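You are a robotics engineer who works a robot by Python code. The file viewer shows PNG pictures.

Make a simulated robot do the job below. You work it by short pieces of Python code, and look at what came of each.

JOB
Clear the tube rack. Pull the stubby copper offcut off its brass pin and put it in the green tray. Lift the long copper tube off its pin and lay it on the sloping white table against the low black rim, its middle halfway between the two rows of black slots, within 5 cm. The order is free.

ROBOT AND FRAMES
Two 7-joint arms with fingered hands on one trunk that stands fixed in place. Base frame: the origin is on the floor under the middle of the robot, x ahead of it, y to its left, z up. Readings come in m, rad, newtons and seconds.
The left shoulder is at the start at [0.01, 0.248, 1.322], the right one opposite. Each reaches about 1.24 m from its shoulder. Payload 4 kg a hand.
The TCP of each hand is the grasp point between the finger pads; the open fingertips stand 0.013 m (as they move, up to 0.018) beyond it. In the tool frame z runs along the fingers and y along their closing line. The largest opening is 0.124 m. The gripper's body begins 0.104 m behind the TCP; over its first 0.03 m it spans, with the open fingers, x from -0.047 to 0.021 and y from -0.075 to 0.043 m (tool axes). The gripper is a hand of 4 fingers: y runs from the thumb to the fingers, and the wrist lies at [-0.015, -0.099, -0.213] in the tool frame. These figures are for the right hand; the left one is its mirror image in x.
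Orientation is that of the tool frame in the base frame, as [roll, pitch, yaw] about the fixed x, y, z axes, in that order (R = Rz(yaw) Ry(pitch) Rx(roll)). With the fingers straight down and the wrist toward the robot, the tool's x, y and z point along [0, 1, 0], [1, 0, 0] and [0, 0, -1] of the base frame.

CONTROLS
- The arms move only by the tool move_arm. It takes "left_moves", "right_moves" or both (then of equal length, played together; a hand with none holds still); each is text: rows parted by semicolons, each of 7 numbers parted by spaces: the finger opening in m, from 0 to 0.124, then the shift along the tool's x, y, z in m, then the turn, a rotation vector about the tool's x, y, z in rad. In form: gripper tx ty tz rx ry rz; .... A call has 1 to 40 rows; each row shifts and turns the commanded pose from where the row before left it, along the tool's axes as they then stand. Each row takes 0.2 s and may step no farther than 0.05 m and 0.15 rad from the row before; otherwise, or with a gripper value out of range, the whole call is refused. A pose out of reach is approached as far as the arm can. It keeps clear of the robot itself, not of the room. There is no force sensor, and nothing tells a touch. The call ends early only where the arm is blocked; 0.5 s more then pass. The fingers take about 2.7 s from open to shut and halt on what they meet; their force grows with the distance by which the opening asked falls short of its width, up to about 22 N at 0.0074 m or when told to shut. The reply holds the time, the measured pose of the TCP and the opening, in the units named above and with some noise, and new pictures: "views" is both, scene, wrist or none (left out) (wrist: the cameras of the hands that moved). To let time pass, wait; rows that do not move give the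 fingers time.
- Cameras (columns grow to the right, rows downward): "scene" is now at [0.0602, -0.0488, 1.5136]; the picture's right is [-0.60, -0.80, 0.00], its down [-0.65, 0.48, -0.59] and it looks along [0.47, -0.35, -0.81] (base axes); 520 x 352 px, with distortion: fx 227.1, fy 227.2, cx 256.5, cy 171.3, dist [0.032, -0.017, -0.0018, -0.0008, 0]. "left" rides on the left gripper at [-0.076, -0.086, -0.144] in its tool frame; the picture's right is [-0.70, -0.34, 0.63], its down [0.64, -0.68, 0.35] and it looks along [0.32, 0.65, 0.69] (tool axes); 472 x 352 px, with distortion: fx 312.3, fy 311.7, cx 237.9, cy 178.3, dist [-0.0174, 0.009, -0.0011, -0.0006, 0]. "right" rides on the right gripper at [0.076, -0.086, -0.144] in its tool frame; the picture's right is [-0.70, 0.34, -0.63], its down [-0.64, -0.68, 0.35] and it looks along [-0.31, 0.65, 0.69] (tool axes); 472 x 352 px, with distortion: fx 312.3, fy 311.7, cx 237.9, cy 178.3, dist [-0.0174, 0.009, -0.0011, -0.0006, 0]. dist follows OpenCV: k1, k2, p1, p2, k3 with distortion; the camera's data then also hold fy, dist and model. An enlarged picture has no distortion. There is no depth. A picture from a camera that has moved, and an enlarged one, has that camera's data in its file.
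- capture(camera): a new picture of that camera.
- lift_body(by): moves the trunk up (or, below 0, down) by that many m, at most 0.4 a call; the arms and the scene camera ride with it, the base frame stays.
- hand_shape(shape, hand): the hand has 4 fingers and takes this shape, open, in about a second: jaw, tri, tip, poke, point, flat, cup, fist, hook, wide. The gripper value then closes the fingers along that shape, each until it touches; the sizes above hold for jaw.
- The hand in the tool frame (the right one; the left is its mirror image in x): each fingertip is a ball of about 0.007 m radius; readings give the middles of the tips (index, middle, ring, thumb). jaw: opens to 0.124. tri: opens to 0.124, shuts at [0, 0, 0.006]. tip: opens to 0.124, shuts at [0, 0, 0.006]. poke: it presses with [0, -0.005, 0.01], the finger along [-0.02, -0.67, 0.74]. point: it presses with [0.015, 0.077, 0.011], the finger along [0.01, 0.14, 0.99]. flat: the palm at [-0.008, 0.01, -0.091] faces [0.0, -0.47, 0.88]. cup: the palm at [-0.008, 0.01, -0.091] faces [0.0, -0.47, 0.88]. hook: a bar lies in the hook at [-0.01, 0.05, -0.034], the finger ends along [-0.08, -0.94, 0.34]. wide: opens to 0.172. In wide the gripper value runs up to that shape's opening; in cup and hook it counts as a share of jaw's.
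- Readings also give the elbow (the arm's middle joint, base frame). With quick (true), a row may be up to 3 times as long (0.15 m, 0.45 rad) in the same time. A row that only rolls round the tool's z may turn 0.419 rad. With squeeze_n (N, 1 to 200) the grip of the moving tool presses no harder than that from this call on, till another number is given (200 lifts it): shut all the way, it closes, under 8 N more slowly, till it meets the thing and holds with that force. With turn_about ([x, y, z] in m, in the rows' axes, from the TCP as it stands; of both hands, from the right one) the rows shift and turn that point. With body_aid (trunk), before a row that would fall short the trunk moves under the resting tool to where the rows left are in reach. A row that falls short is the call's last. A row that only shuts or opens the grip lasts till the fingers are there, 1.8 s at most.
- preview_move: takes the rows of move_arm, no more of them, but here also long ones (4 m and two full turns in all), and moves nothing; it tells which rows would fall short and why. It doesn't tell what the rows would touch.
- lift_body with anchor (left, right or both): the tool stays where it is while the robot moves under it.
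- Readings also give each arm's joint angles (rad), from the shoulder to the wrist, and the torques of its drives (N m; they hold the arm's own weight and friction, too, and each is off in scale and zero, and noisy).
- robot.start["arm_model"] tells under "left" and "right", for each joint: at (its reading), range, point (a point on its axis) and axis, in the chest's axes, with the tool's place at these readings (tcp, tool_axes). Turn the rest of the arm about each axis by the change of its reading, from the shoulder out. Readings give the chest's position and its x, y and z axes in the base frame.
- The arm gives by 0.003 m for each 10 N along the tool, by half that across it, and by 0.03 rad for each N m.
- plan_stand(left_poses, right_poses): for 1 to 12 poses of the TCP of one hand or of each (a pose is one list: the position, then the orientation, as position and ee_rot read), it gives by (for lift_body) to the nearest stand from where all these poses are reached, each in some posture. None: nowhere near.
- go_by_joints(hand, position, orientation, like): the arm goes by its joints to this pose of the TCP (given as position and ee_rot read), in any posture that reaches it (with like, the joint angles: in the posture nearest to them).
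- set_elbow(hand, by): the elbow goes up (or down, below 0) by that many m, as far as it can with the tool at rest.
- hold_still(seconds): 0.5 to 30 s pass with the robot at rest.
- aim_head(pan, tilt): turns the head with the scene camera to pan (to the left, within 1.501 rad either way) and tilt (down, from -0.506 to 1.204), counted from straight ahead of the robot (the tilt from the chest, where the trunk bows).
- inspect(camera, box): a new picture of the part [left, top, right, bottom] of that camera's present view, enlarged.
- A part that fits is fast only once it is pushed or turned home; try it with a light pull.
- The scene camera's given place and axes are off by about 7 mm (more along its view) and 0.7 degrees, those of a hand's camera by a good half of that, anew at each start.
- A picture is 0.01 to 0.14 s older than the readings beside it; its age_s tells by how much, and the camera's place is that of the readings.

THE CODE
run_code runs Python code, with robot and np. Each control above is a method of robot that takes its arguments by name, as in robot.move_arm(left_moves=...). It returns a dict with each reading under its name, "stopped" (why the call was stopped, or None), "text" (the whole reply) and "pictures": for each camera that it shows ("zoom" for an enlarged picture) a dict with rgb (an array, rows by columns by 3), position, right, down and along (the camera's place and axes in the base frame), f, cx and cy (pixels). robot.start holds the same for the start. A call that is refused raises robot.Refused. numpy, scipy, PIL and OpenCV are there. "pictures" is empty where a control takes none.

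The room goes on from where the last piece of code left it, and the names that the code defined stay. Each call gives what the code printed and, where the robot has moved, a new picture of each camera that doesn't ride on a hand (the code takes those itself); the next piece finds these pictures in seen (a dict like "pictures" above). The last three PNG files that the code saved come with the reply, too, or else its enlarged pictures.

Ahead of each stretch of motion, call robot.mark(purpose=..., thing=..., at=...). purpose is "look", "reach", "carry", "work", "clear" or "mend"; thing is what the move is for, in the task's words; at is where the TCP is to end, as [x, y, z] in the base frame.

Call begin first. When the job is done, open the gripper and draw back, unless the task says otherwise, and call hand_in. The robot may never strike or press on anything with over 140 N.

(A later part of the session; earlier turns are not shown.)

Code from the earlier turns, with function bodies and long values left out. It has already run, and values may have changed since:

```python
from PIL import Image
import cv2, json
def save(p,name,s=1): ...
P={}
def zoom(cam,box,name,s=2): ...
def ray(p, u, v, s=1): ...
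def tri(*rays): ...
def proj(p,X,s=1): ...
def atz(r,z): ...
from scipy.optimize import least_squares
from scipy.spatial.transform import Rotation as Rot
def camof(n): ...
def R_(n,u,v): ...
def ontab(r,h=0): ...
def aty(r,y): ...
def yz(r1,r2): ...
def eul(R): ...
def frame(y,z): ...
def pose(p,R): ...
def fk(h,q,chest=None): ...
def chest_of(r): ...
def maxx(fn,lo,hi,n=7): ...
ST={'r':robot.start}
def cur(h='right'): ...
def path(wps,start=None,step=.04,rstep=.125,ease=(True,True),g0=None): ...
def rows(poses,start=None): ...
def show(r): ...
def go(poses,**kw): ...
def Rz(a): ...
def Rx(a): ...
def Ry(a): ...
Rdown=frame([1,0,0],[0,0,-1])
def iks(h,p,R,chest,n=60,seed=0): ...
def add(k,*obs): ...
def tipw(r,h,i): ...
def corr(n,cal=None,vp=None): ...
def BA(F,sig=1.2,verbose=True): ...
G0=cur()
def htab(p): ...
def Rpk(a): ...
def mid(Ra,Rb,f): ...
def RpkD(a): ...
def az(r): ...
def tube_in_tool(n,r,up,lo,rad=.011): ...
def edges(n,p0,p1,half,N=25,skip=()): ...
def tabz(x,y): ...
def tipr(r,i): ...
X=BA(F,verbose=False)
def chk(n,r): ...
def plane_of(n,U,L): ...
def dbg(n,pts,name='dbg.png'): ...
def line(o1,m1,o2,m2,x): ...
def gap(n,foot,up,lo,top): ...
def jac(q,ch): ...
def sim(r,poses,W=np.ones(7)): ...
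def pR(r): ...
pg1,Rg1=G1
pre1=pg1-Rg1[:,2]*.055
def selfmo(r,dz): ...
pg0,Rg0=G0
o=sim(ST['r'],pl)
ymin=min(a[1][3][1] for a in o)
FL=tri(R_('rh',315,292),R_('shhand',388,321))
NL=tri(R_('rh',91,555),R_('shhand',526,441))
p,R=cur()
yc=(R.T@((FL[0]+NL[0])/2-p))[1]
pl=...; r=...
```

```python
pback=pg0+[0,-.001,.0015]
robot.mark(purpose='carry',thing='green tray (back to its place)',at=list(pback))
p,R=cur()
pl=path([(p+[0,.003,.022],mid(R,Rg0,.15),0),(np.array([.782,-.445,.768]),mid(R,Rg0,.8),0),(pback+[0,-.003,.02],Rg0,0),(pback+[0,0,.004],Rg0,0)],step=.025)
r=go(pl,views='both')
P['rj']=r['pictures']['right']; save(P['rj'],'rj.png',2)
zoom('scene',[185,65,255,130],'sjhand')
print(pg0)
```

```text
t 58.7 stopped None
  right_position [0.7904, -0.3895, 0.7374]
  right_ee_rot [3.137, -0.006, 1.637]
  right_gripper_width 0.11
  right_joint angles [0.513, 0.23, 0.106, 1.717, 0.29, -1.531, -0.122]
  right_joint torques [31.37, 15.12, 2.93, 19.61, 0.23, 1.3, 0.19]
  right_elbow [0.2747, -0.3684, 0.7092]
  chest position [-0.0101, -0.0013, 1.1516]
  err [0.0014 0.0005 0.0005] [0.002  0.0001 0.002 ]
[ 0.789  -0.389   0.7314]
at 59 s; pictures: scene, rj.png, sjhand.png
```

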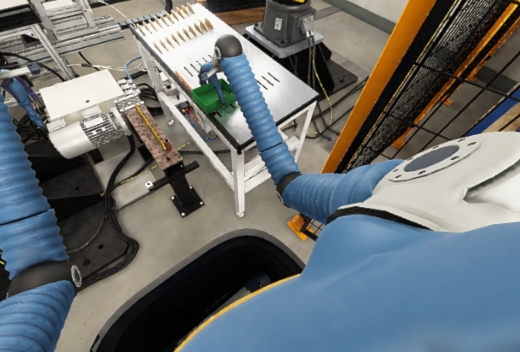

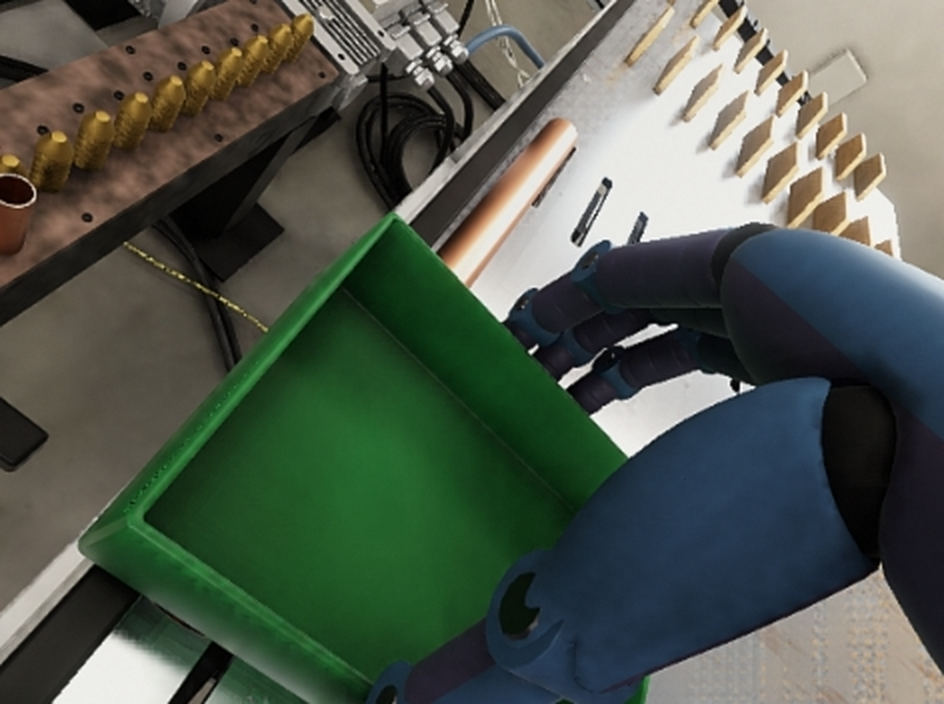

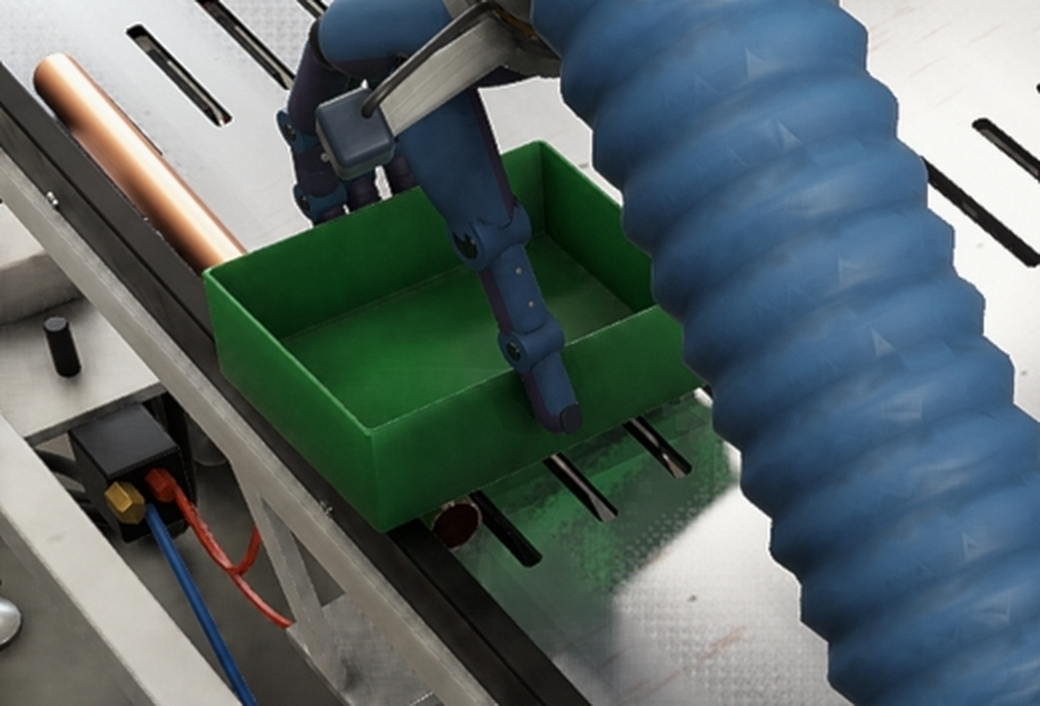

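```python
p,R=cur()
q=np.array([p[0]-.001,p[1],.7322])
r=go([(q+[0,0,.002],R,0),(q,R,0),(q,R,.124)],views='none')
OFF=X['offtop'].copy(); Ro=Rz(-50)@Rdown
poff=np.array([OFF[0],OFF[1],.489])
robot.mark(purpose='reach',thing='stubby copper offcut',at=list(poff))
p,R=cur()
pl=path([(p+[0,0,.04],R,.124),(np.array([.82,-.32,.80]),mid(R,Ro,.35),.10),(np.array([.885,-.19,.745]),mid(R,Ro,.95),.07),(poff+[0,0,.14],Ro,.055),(poff+[0,0,.045],Ro,.05)],g0=.124,step=.042)
for (qq,pts),(a,B,g) in zip(sim(ST['r'],pl),pl): print(a,round(g,3),'thumb',a+B@[0,-g/2-.007,.012],'ring',a+B@[-.026,g/2+.007,.007],'elbow',pts[3])
print(robot.preview_move(right_moves=rows(pl+[(poff+[0,0,.02],Ro,.05),(poff,Ro,.05)]))['text'])
zoom('scene',[185,65,255,130],'skhand')
```

```text
t 60.4 stopped None
  right_position [0.789, -0.3902, 0.7316]
  right_ee_rot [3.137, -0.006, 1.637]
  right_gripper_width 0.124
  right_joint angles [0.506, 0.229, 0.106, 1.716, 0.29, -1.522, -0.122]
  right_joint torques [30.2, 16.69, 2.49, 19.26, 0.2, 1.2, 0.2]
  right_elbow [0.2735, -0.3701, 0.7101]
  chest position [-0.0102, -0.0012, 1.1516]
  err [-0.0004 -0.0007 -0.0006] [0. 0. 0.]
[ 0.789  -0.3902  0.7499] 0.124 thumb [ 0.7202 -0.3947  0.7375] ring [ 0.8596 -0.4115  0.743 ] elbow [ 0.2795 -0.3711  0.7143]
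[ 0.7895 -0.3889  0.7763] 0.122 thumb [ 0.7218 -0.3912  0.764 ] ring [ 0.8582 -0.4126  0.7695] elbow [ 0.2918 -0.3702  0.7215]
[ 0.799  -0.3672  0.7909] 0.113 thumb [ 0.7358 -0.3616  0.7787] ring [ 0.8599 -0.3985  0.784 ] elbow [ 0.3065 -0.3492  0.7255]
[ 0.8138 -0.3337  0.799 ] 0.104 thumb [ 0.7561 -0.3215  0.7869] ring [ 0.8662 -0.3712  0.7921] elbow [ 0.3228 -0.3209  0.7308]
[ 0.8274 -0.3044  0.799 ] 0.097 thumb [ 0.7751 -0.2866  0.7869] ring [ 0.8713 -0.3468  0.792 ] elbow [ 0.3345 -0.2943  0.7355]
[ 0.843  -0.2722  0.7924] 0.09 thumb [ 0.7961 -0.2496  0.7803] ring [ 0.8786 -0.3182  0.7854] elbow [ 0.3451 -0.2658  0.7414]
[ 0.8593 -0.2395  0.7807] 0.084 thumb [ 0.8182 -0.2132  0.7687] ring [ 0.8864 -0.2877  0.7737] elbow [ 0.3547 -0.2373  0.7488]
[ 0.8738 -0.211   0.7653] 0.077 thumb [ 0.8387 -0.182   0.7533] ring [ 0.8924 -0.2601  0.7583] elbow [ 0.3628 -0.2117  0.7571]
[ 0.8841 -0.1915  0.7473] 0.071 thumb [ 0.8549 -0.1608  0.7353] ring [ 0.8945 -0.2402  0.7403] elbow [ 0.3686 -0.1918  0.7645]
[ 0.8918 -0.1782  0.7121] 0.065 thumb [ 0.8657 -0.1489  0.7001] ring [ 0.8985 -0.2248  0.7051] elbow [ 0.3652 -0.1833  0.7628]
[ 0.8962 -0.1707  0.6725] 0.06 thumb [ 0.872  -0.1427  0.6605] ring [ 0.9008 -0.2157  0.6655] elbow [ 0.3595 -0.1797  0.7585]
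[ 0.8982 -0.1673  0.6321] 0.055 thumb [ 0.8759 -0.1408  0.6201] ring [ 0.9007 -0.2106  0.6251] elbow [ 0.354  -0.1784  0.754 ]
[ 0.8983 -0.1673  0.5916] 0.053 thumb [ 0.8767 -0.1416  0.5796] ring [ 0.8999 -0.2097  0.5846] elbow [ 0.3483 -0.18    0.7491]
[ 0.8983 -0.1673  0.5612] 0.051 thumb [ 0.8772 -0.1422  0.5492] ring [ 0.8994 -0.2091  0.5542] elbow [ 0.3456 -0.1812  0.7467]
[ 0.8983 -0.1673  0.5429] 0.05 thumb [ 0.8775 -0.1426  0.5309] ring [ 0.8991 -0.2087  0.5359] elbow [ 0.3447 -0.1818  0.7459]
[ 0.8983 -0.1673  0.534 ] 0.05 thumb [ 0.8777 -0.1428  0.522 ] ring [ 0.8989 -0.2085  0.527 ] elbow [ 0.3445 -0.1821  0.7458]
every row is in reach
right fingertips at the last pose, as now bent (base frame): [[0.949, -0.216, 0.484], [0.936, -0.227, 0.484], [0.923, -0.239, 0.489], [0.854, -0.115, 0.487]]
at 60 s; pictures: scene, skhand.png
```

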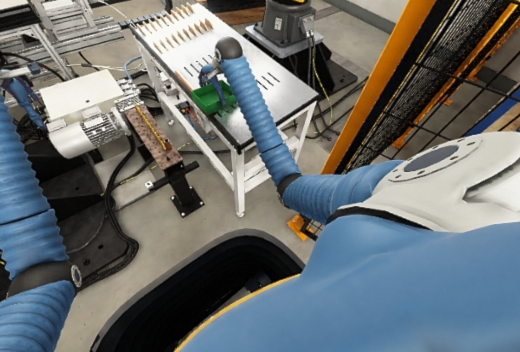

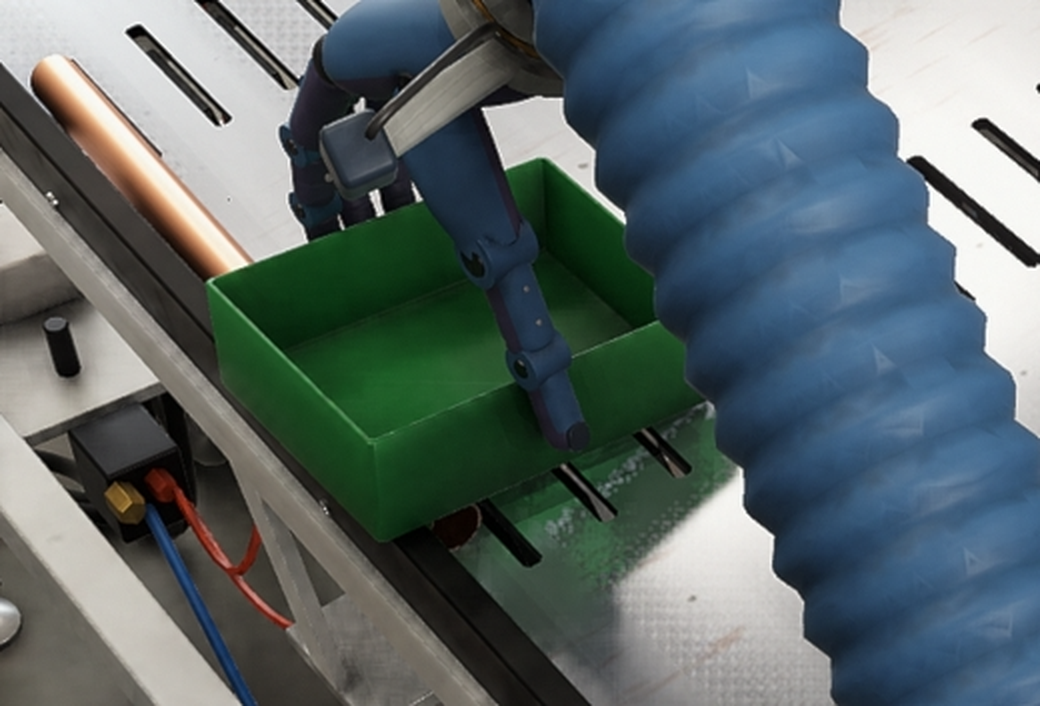

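```python
r=go(pl,views='both'); RL=r; print(r['right_fingertips'])
P['rl']=r['pictures']['right']; save(P['rl'],'rl.png',2)
zoom('scene',[125,95,195,175],'slhand')
zoom('scene',[165,50,275,135],'sltab')
```

```text
t 64.7 stopped None
  right_position [0.8995, -0.1678, 0.5341]
  right_ee_rot [3.139, 0.002, 0.693]
  right_gripper_width 0.0519
  right_joint angles [0.73, 0.073, -0.494, 1.049, -0.276, -1.428, 1.29]
  right_joint torques [38.31, -2.67, 4.29, 20.12, -0.5, 0.58, 0.16]
  right_elbow [0.3665, -0.2672, 0.7629]
  chest position [-0.0095, -0.0006, 1.1526]
  err [ 0.0012 -0.0005  0.0001] [-0.0033 -0.0001 -0.0051]
[[0.0075, 0.0319, 0.0048], [-0.0086, 0.0317, 0.0052], [-0.0251, 0.0329, 0.0003], [-0.0005, -0.0339, 0.0068]]
at 65 s; pictures: scene, rl.png, slhand.png, sltab.png
```

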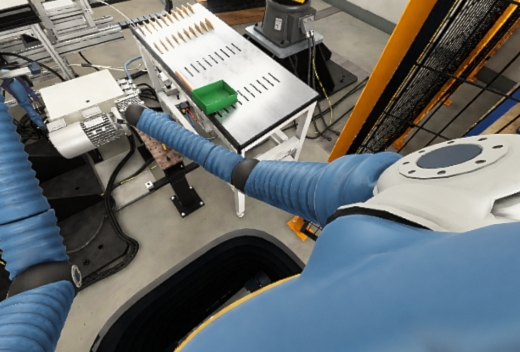

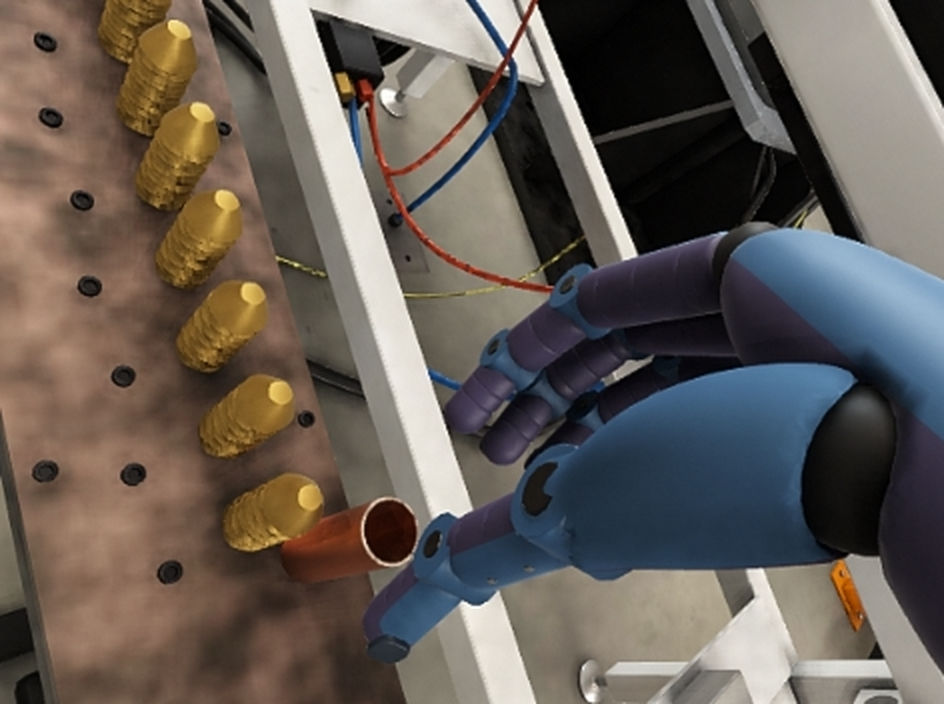

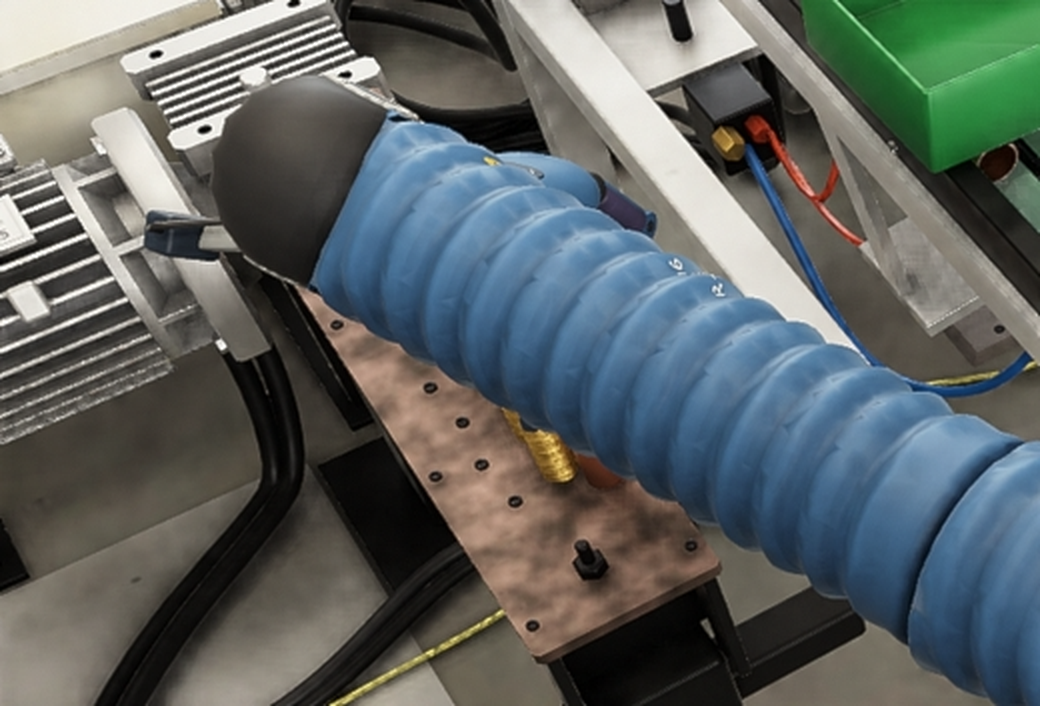

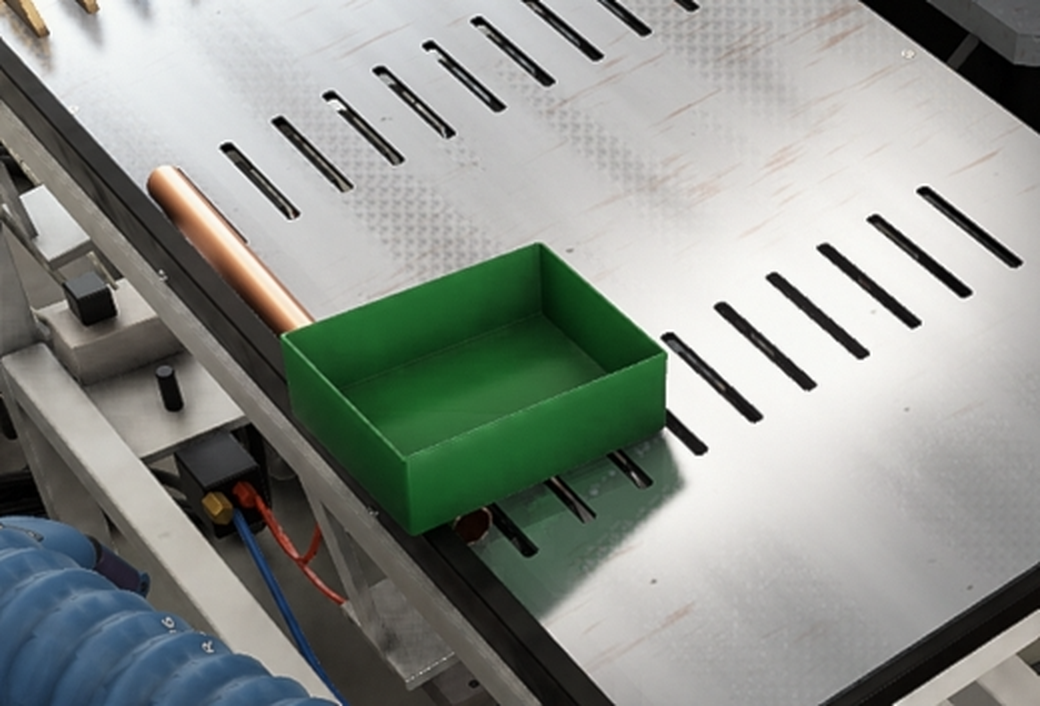

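```python
zoom('right',[100,220,230,310],'rlz')
print('top',atz(R_('rl',390,531),.500),tri(R_('rl',390,531),R_('r2off',92,361),R_('s5hand',563,368)))
for k,uv in [('pin10',(309,497)),('pin9',(280,394)),('pin8',(252,294)),('pin7',(226,201)),('pin6',(201,112))]: print(k,atz(R_('rl',*uv),X[k][2]),X[k])
for i in (0,1): print(proj(corr('rl'),tipr(RL,i),2))
```

```text
top [ 0.8979 -0.1677  0.5   ] (array([ 0.898 , -0.1674,  0.5005]), [6.669915745603746e-05, 0.00020933572163741993, 0.0001622146007180387])
pin10 [ 0.916  -0.1488  0.491 ] [ 0.9167 -0.1483  0.491 ]
pin9 [ 0.9502 -0.1485  0.4914] [ 0.9514 -0.1484  0.4914]
pin8 [ 0.9853 -0.1485  0.4913] [ 0.9865 -0.1482  0.4913]
pin7 [ 1.0199 -0.1483  0.4915] [ 1.0214 -0.1482  0.4915]
pin6 [ 1.0545 -0.1478  0.4921] [ 1.0563 -0.1482  0.4921]
[464.8531 412.2527]
[498.6671 443.7368]
at 65 s; pictures: rlz.png
```

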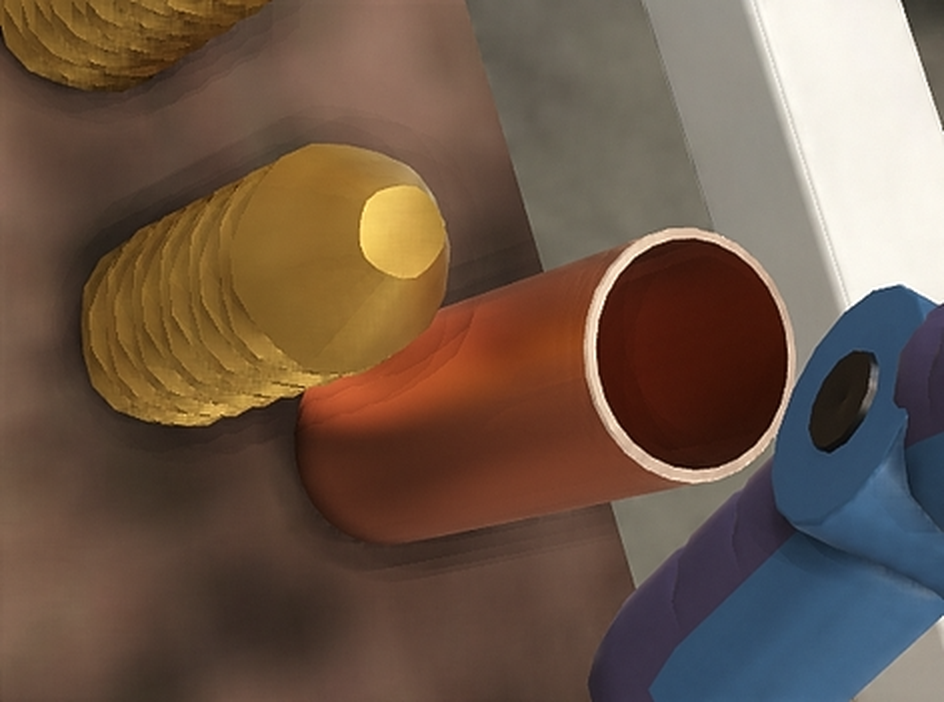

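```python
poff=np.array([.898,-.1675,.4885])+Ro@np.array([0,.0005,0])
pl=path([(poff,Ro,.042)],step=.016,g0=.05); pl+=[(poff,Ro,0.0)]
r=go(pl,squeeze_n=200,views='wrist'); print(r['right_fingertips'])
P['rm']=r['pictures']['right']; save(P['rm'],'rm.png',2)
zoom('right',[130,190,280,320],'rmz')
```

```text
t 67.5 stopped None
  right_position [0.8995, -0.1693, 0.4866]
  right_ee_rot [-3.141, -0.001, 0.7]
  right_gripper_width 0.0203
  right_joint angles [0.73, 0.065, -0.513, 0.951, -0.274, -1.333, 1.333]
  right_joint torques [38.14, -3.9, 3.95, 20.07, -0.62, 0.38, 0.17]
  right_elbow [0.3695, -0.2619, 0.7633]
  chest position [-0.0086, -0.0001, 1.1528]
  err [ 0.0012 -0.0014 -0.0019] [ 0.0011 -0.0004  0.0019]
[[0.0076, 0.0181, 0.0046], [-0.0088, 0.0176, 0.0053], [-0.0253, 0.0144, -0.0003], [-0.0011, -0.0138, 0.0068]]
at 68 s; pictures: scene, rm.png, rmz.png
```

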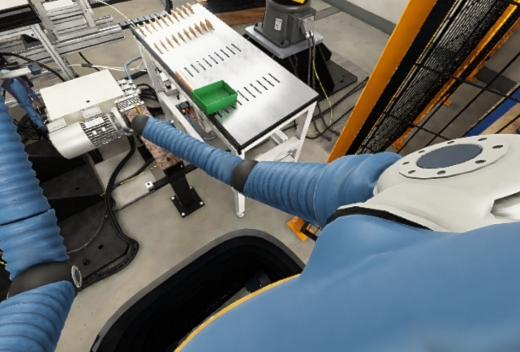

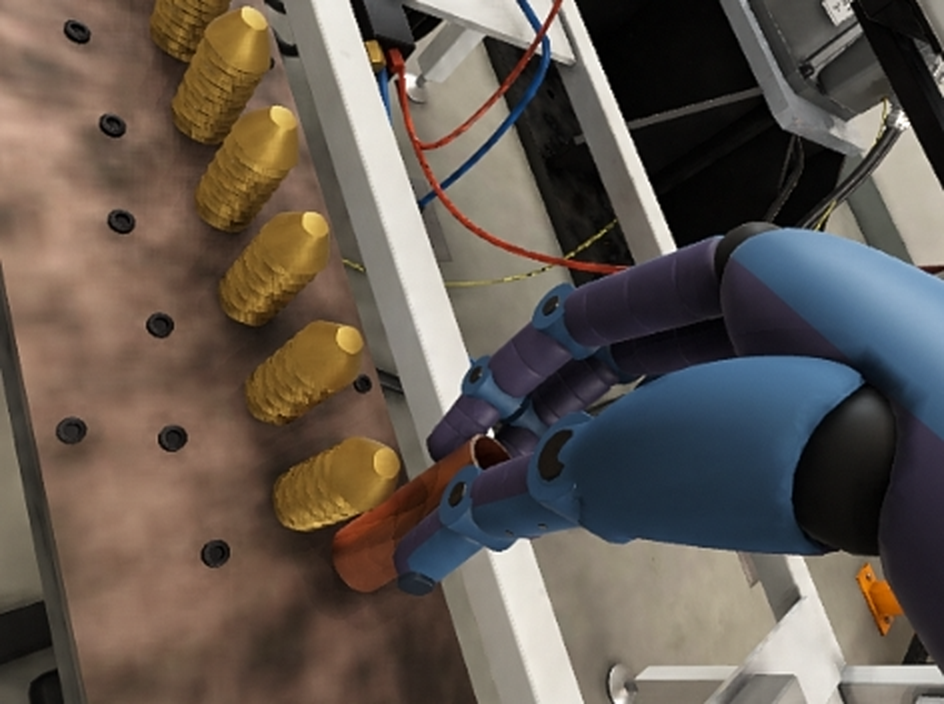

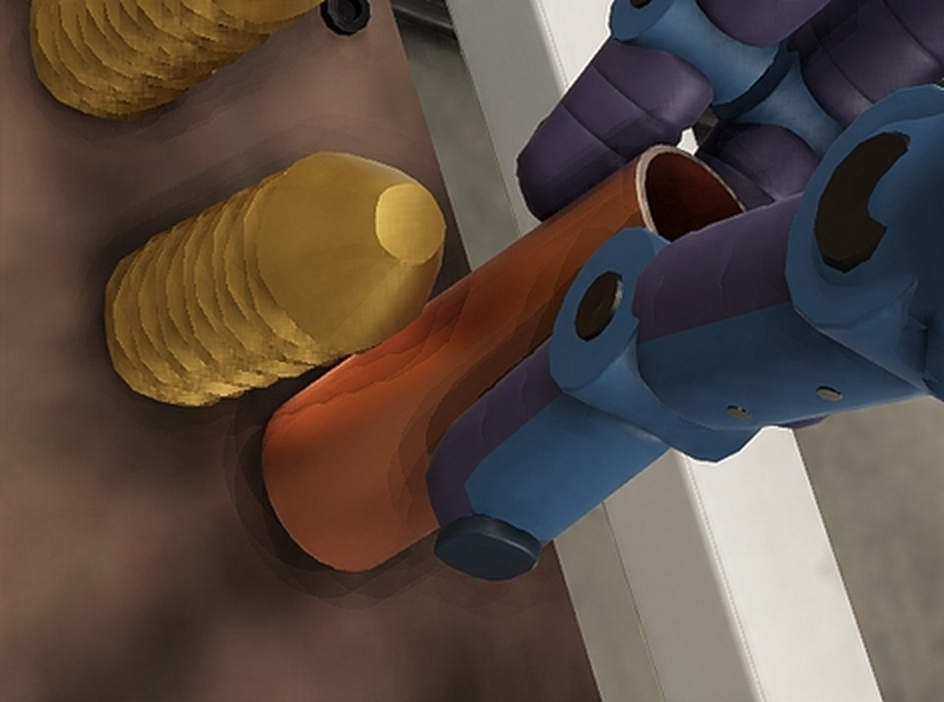

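```python
p,R=cur()
for nm,uv,z in [('top',(700,222),.5),('base',(338,482),.442),('pin tip',(410,222),.491)]:
    w=atz(R_('rmz',*uv),z); print(nm,w,R.T@(w-p))
for nm,uv,z in [('top',(690,355),.5),('base',(375,452),.442),('pin tip',(402,230),.491)]:
    w=atz(R_('rlz',*uv),z); print('before',nm,w,R.T@(w-p))
c=corr('rmz'); im=cv2.resize(P['rmz']['rgb'],None,fx=2,fy=2,interpolation=cv2.INTER_CUBIC)
for z in (.441,.5):
    pts=[proj(c,[.898+.011*np.cos(a),-.1675+.011*np.sin(a),z],2) for a in np.linspace(0,6.3,40)]
    cv2.polylines(im,[np.int32(pts)],False,(0,255,0),1)
Image.fromarray(im).save('dbg.png')
```

```text
top [ 0.9068 -0.1775  0.5   ] [ 0.0003  0.011  -0.0134]
base [ 0.8916 -0.162   0.442 ] [-0.0014 -0.0107  0.0446]
pin tip [ 0.9155 -0.1491  0.491 ] [ 0.0253 -0.0052 -0.0044]
before top [ 0.8976 -0.1677  0.5   ] [-0.0004 -0.0025 -0.0134]
before base [ 0.8968 -0.1651  0.442 ] [ 0.0006 -0.0049  0.0446]
before pin tip [ 0.9157 -0.1492  0.491 ] [ 0.0253 -0.0049 -0.0044]
at 68 s; pictures: dbg.png
```

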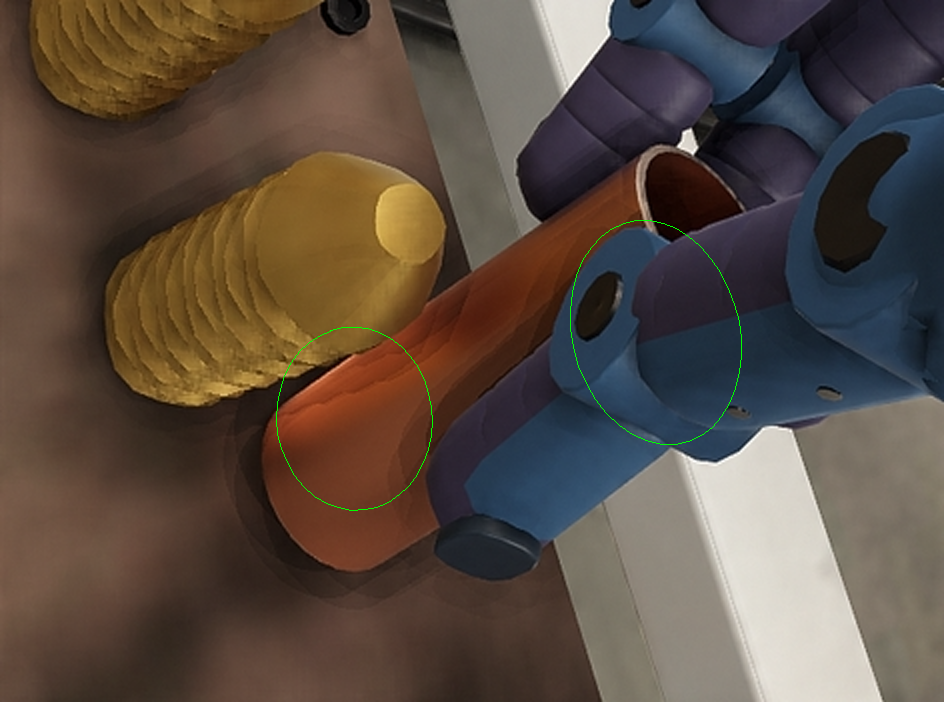

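```python
robot.mark(purpose='work',thing='stubby copper offcut',at=[.899,-.169,.56])
p,R=cur()
r=go([(p+[0,0,d],R,0) for d in (.002,.006,.011,.016,.02)],views='wrist'); print(r['right_fingertips'])
zoom('right',[130,190,280,320],'rnz')
```

```text
t 68.9 stopped None
  right_position [0.8982, -0.1678, 0.5066]
  right_ee_rot [-3.141, -0.001, 0.7]
  right_gripper_width 0.0194
  right_joint angles [0.724, 0.073, -0.506, 1.005, -0.269, -1.374, 1.312]
  right_joint torques [38.58, -2.65, 4.37, 20.22, -0.75, 0.27, 0.3]
  right_elbow [0.3682, -0.2678, 0.7601]
  chest position [-0.0087, -0.0002, 1.1528]
  err [-0.0013  0.0015  0.    ] [0. 0. 0.]
[[0.0076, 0.0181, 0.0046], [-0.0088, 0.0181, 0.0044], [-0.0253, 0.0144, -0.0003], [-0.0005, -0.0144, 0.0072]]
at 69 s; pictures: scene, rnz.png
```

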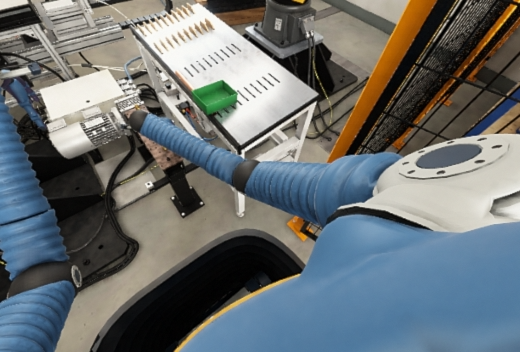

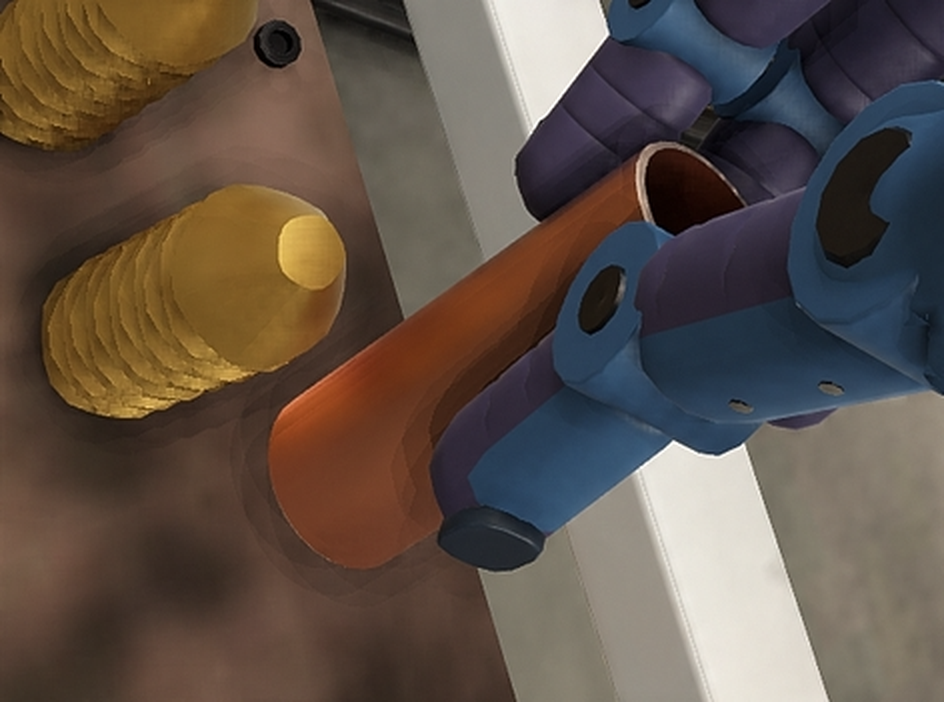

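```python
p,R=cur()
up_t=np.array([.03,.34,-.94]);up_t/=np.linalg.norm(up_t); base_t=np.array([-.0014,-.009,.0418])
R1_=Rz(-40)@Rdown; u=R1_@up_t; tg=np.array([0,-.05,1.]);tg/=np.linalg.norm(tg)
ax=np.cross(u,tg); Rd=Rot.from_rotvec(ax/np.linalg.norm(ax)*np.arccos(u@tg)).as_matrix()@R1_
pdrop=np.array([.790,-.402,.7075])-Rd@base_t; print(pdrop,Rd)
robot.mark(purpose='carry',thing='stubby copper offcut',at=list(pdrop))
pl=path([(p+[0,0,.07],R,0),(np.array([.885,-.185,.74]),mid(R,Rd,.3),0),(np.array([.84,-.28,.83]),mid(R,Rd,.7),0),(pdrop+[.004,.015,.075],Rd,0),(pdrop+[0,0,.025],Rd,0)],step=.038)
for (qq,pts),(a,B,g) in zip(sim(ST['r'],pl),pl): print(a,'base',a+B@base_t,'knuckle',a+B@[-.03,.06,-.04],'elbow',pts[3])
pv=robot.preview_move(right_moves=rows(pl))['text']; print(pv)
```

```text
[ 0.7857 -0.4003  0.75  ] [[ 0.644   0.7126  0.2783]
 [ 0.762  -0.6299 -0.1504]
 [ 0.0681  0.3089 -0.9486]]
[ 0.8982 -0.1678  0.5235] base [ 0.8913 -0.1618  0.4817] knuckle [ 0.9139 -0.2331  0.5634] elbow [ 0.3687 -0.2693  0.7615]
[ 0.8982 -0.1678  0.5536] base [ 0.8913 -0.1618  0.5118] knuckle [ 0.9139 -0.2331  0.5935] elbow [ 0.3703 -0.2741  0.7632]
[ 0.8981 -0.168   0.5911] base [ 0.8915 -0.1621  0.5492] knuckle [ 0.9137 -0.233   0.6315] elbow [ 0.373  -0.2798  0.766 ]
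[ 0.8967 -0.1696  0.6286] base [ 0.8908 -0.1644  0.5866] knuckle [ 0.9123 -0.234   0.67  ] elbow [ 0.3748 -0.2873  0.7684]
[ 0.894  -0.1729  0.6659] base [ 0.8888 -0.1682  0.6237] knuckle [ 0.9096 -0.2367  0.7083] elbow [ 0.3774 -0.2952  0.7717]
[ 0.8902 -0.1778  0.703 ] base [ 0.8857 -0.1737  0.6606] knuckle [ 0.9057 -0.2409  0.7464] elbow [ 0.3805 -0.3038  0.7758]
[ 0.8851 -0.1849  0.7395] base [ 0.8814 -0.1813  0.697 ] knuckle [ 0.9004 -0.2472  0.784 ] elbow [ 0.3835 -0.3137  0.7804]
[ 0.8768 -0.2005  0.7724] base [ 0.8744 -0.1978  0.7298] knuckle [ 0.8918 -0.2616  0.8186] elbow [ 0.3821 -0.3309  0.7824]
[ 0.866  -0.2236  0.7999] base [ 0.8646 -0.2217  0.7572] knuckle [ 0.8807 -0.2837  0.8475] elbow [ 0.3773 -0.3524  0.7834]
[ 0.8532 -0.2516  0.8213] base [ 0.8529 -0.2504  0.7785] knuckle [ 0.8675 -0.3107  0.8703] elbow [ 0.3683 -0.3773  0.7829]
[ 0.838  -0.2843  0.83  ] base [ 0.8389 -0.2839  0.7872] knuckle [ 0.8518 -0.3421  0.8806] elbow [ 0.3503 -0.4064  0.7781]
[ 0.8213 -0.3179  0.8295] base [ 0.8233 -0.3182  0.7868] knuckle [ 0.8347 -0.3748  0.8813] elbow [ 0.327  -0.4351  0.7721]
[ 0.8046 -0.3515  0.8283] base [ 0.8075 -0.3524  0.7856] knuckle [ 0.8175 -0.4075  0.8812] elbow [ 0.302  -0.4632  0.768 ]
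[ 0.7896 -0.3857  0.8249] base [ 0.7939 -0.3874  0.7824] knuckle [ 0.8019 -0.4404  0.8793] elbow [ 0.2732 -0.4917  0.7655]
[ 0.7864 -0.3967  0.7999] base [ 0.7907 -0.3984  0.7574] knuckle [ 0.7987 -0.4513  0.8543] elbow [ 0.2565 -0.4977  0.759 ]
[ 0.7858 -0.3995  0.7832] base [ 0.7901 -0.4012  0.7407] knuckle [ 0.7981 -0.4541  0.8377] elbow [ 0.2482 -0.4984  0.7547]
[ 0.7857 -0.4003  0.775 ] base [ 0.79   -0.402   0.7325] knuckle [ 0.798  -0.455   0.8295] elbow [ 0.2445 -0.4984  0.7526]
every row is in reach
right fingertips at the last pose, as now bent (base frame): [[0.804, -0.406, 0.778], [0.793, -0.419, 0.778], [0.779, -0.428, 0.779], [0.777, -0.393, 0.766]]
at 69 s; pictures: scene
```

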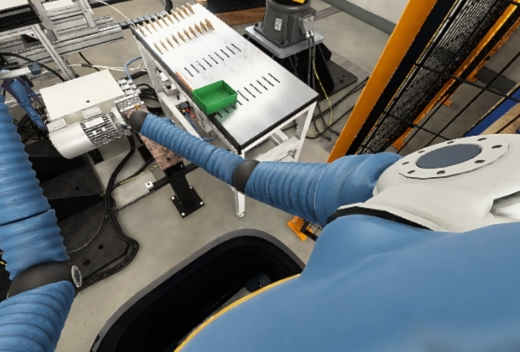

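```python
r=robot.set_elbow(hand='right',by=-.015); show(r)
p,R=cur()
pl=path([(p+[0,0,.07],R,0),(np.array([.885,-.185,.74]),mid(R,Rd,.3),0),(np.array([.84,-.28,.83]),mid(R,Rd,.7),0),(pdrop+[.004,.015,.075],Rd,0),(pdrop+[0,0,.025],Rd,0)],step=.038)
o=sim(ST['r'],pl); print([a[1][3].round(3) for a in o][::4],o[-1][1][3])
if min(a[1][3][1] for a in o)>-.41:
    r=go(pl,views='both'); print(r['right_fingertips'])
    P['ro']=r['pictures']['right']; save(P['ro'],'ro.png',2)
    zoom('scene',[175,55,255,130],'sohand')
```

```text
t 69.8 stopped None
  right_position [0.8983, -0.1676, 0.5067]
  right_ee_rot [-3.141, -0.001, 0.7]
  right_gripper_width 0.0197
  right_joint angles [0.688, -0.009, -0.335, 1.005, -0.415, -1.344, 1.218]
  right_joint torques [37.8, -4.83, 1.53, 21.18, -0.76, 0.47, 0.23]
  right_elbow [0.3524, -0.2304, 0.7483]
  chest position [-0.0086, 0.0002, 1.1523]
[array([ 0.356, -0.231,  0.749]), array([ 0.362, -0.246,  0.755]), array([ 0.364, -0.293,  0.759]), array([ 0.296, -0.393,  0.732]), array([ 0.239, -0.426,  0.712])] [ 0.2394 -0.4255  0.7123]
at 70 s; pictures: scene
```

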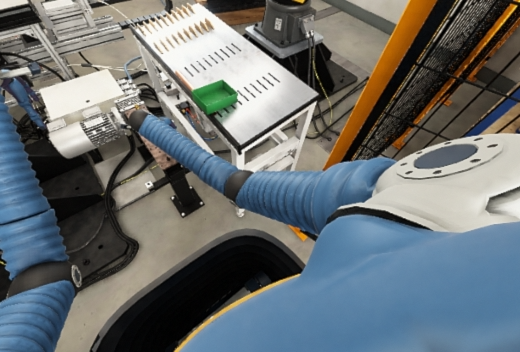

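```python
r=go(pl,views='both'); print(r['right_fingertips'])
P['ro']=r['pictures']['right']; save(P['ro'],'ro.png',2)
zoom('scene',[175,55,255,130],'sohand')
zoom('scene',[125,95,195,175],'sorack')
```

```text
t 74.1 stopped stopped in row 16 (right hand): the arm was blocked; the commanded pose is now the measured one
  right_position [0.7953, -0.3753, 0.829]
  right_ee_rot [2.844, -0.073, 0.87]
  right_gripper_width 0.0186
  right_joint angles [0.545, 0.37, -0.216, 1.89, -0.229, -1.609, 0.84]
  right_joint torques [29.44, 17.05, 7.62, 17.02, -0.56, 1.29, 0.19]
  right_elbow [0.2787, -0.4283, 0.7337]
  chest position [-0.01, -0.0016, 1.1525]
  err [0.0096 0.025  0.054 ] [0.0148 0.01   0.0021]
[[0.0077, 0.0192, 0.0049], [-0.0089, 0.0179, 0.0046], [-0.0253, 0.0144, -0.0003], [0.0003, -0.0127, 0.0069]]
at 74 s; pictures: scene, ro.png, sohand.png, sorack.png
```

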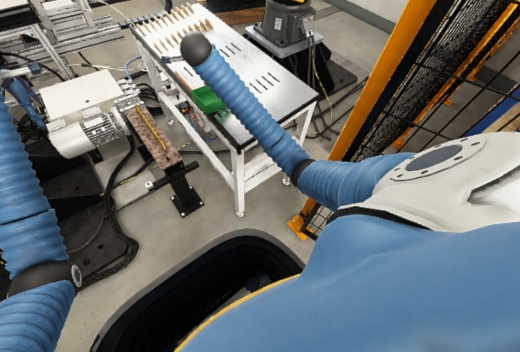

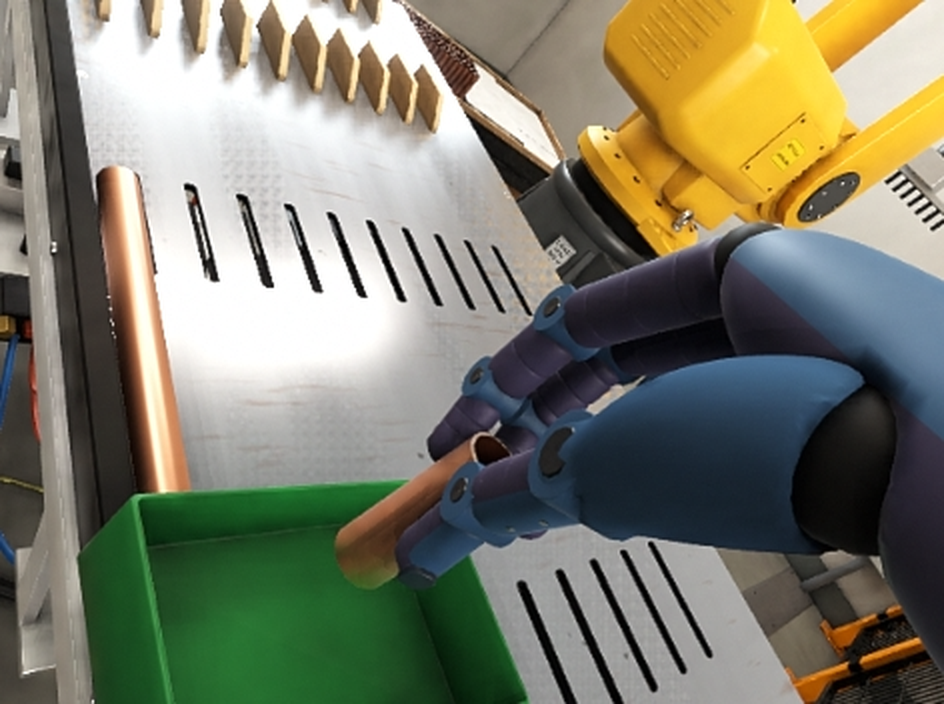

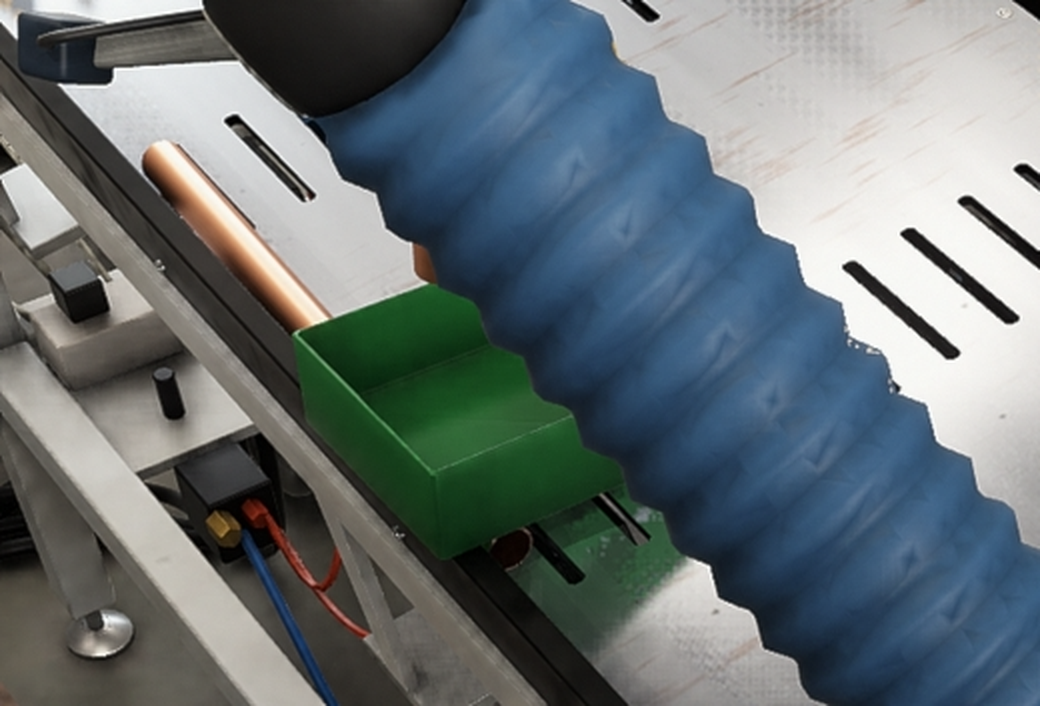

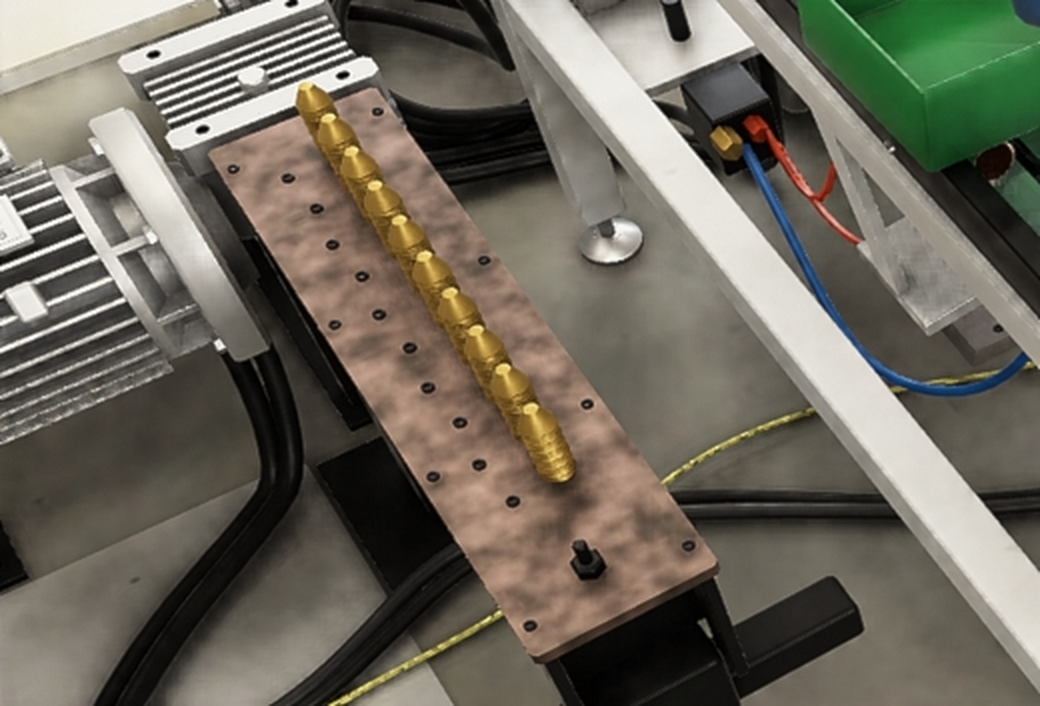

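```python
print(r['text'])
zoom('scene',[270,0,520,270],'sofence')
zoom('scene',[270,130,370,260],'soelbow')
for i in (13,14,15,16): print(i+1,pl[i][0],o[i][0].round(2),o[i][1][3])
```

```text
t: 74.1
left_position: [0.8651, 0.1339, 0.8542]
left_ee_rot: [3.141, -0.005, 1.572]
left_gripper_width: 0.1238
left_shape: jaw
left_fingertips: [[-0.0075, 0.0693, 0.006], [0.0085, 0.0688, 0.0045], [0.0255, 0.0696, -0.0003], [-0.0002, -0.0684, 0.001]]
left_joint angles: [0.78, 0.028, -0.22, 1.609, 0.037, -1.663, 0.222]
left_joint torques: [45.82, -0.09, 6.06, 17.65, -0.22, 0.69, -0.03]
left_elbow: [0.3893, 0.2524, 0.7811]
right_position: [0.7953, -0.3753, 0.829]
right_ee_rot: [2.844, -0.073, 0.87]
right_gripper_width: 0.0186
right_shape: jaw
right_fingertips: [[0.0077, 0.0192, 0.0049], [-0.0089, 0.0179, 0.0046], [-0.0253, 0.0144, -0.0003], [0.0003, -0.0127, 0.0069]]
right_joint angles: [0.545, 0.37, -0.216, 1.89, -0.229, -1.609, 0.84]
right_joint torques: [29.44, 17.05, 7.62, 17.02, -0.56, 1.29, 0.19]
right_elbow: [0.2787, -0.4283, 0.7337]
right joints allow a turn about the tool's z of: [1.745, -4.538]
trunk travel left (down, up): [-0.311, 0.167]
chest position: [-0.01, -0.0016, 1.1525]
chest axes: [[0.9973, -0.0001, -0.0739], [0.0002, 1.0, 0.0011], [0.0739, -0.0012, 0.9973]]
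head pan, tilt: [-0.641, 0.937]
stopped in row 16 (right hand): the arm was blocked; the commanded pose is now the measured one
14 [ 0.7896 -0.3857  0.8249] [ 0.52  0.35 -0.17  1.9  -0.25 -1.59  0.8 ] [ 0.2697 -0.4194  0.7259]
15 [ 0.7864 -0.3967  0.7999] [ 0.48  0.36 -0.16  1.89 -0.25 -1.54  0.82] [ 0.2525 -0.4248  0.7187]
16 [ 0.7858 -0.3995  0.7832] [ 0.46  0.36 -0.16  1.88 -0.25 -1.51  0.83] [ 0.2434 -0.4255  0.7143]
17 [ 0.7857 -0.4003  0.775 ] [ 0.45  0.36 -0.16  1.87 -0.26 -1.5   0.83] [ 0.2394 -0.4255  0.7123]
at 74 s; pictures: sofence.png, soelbow.png
```

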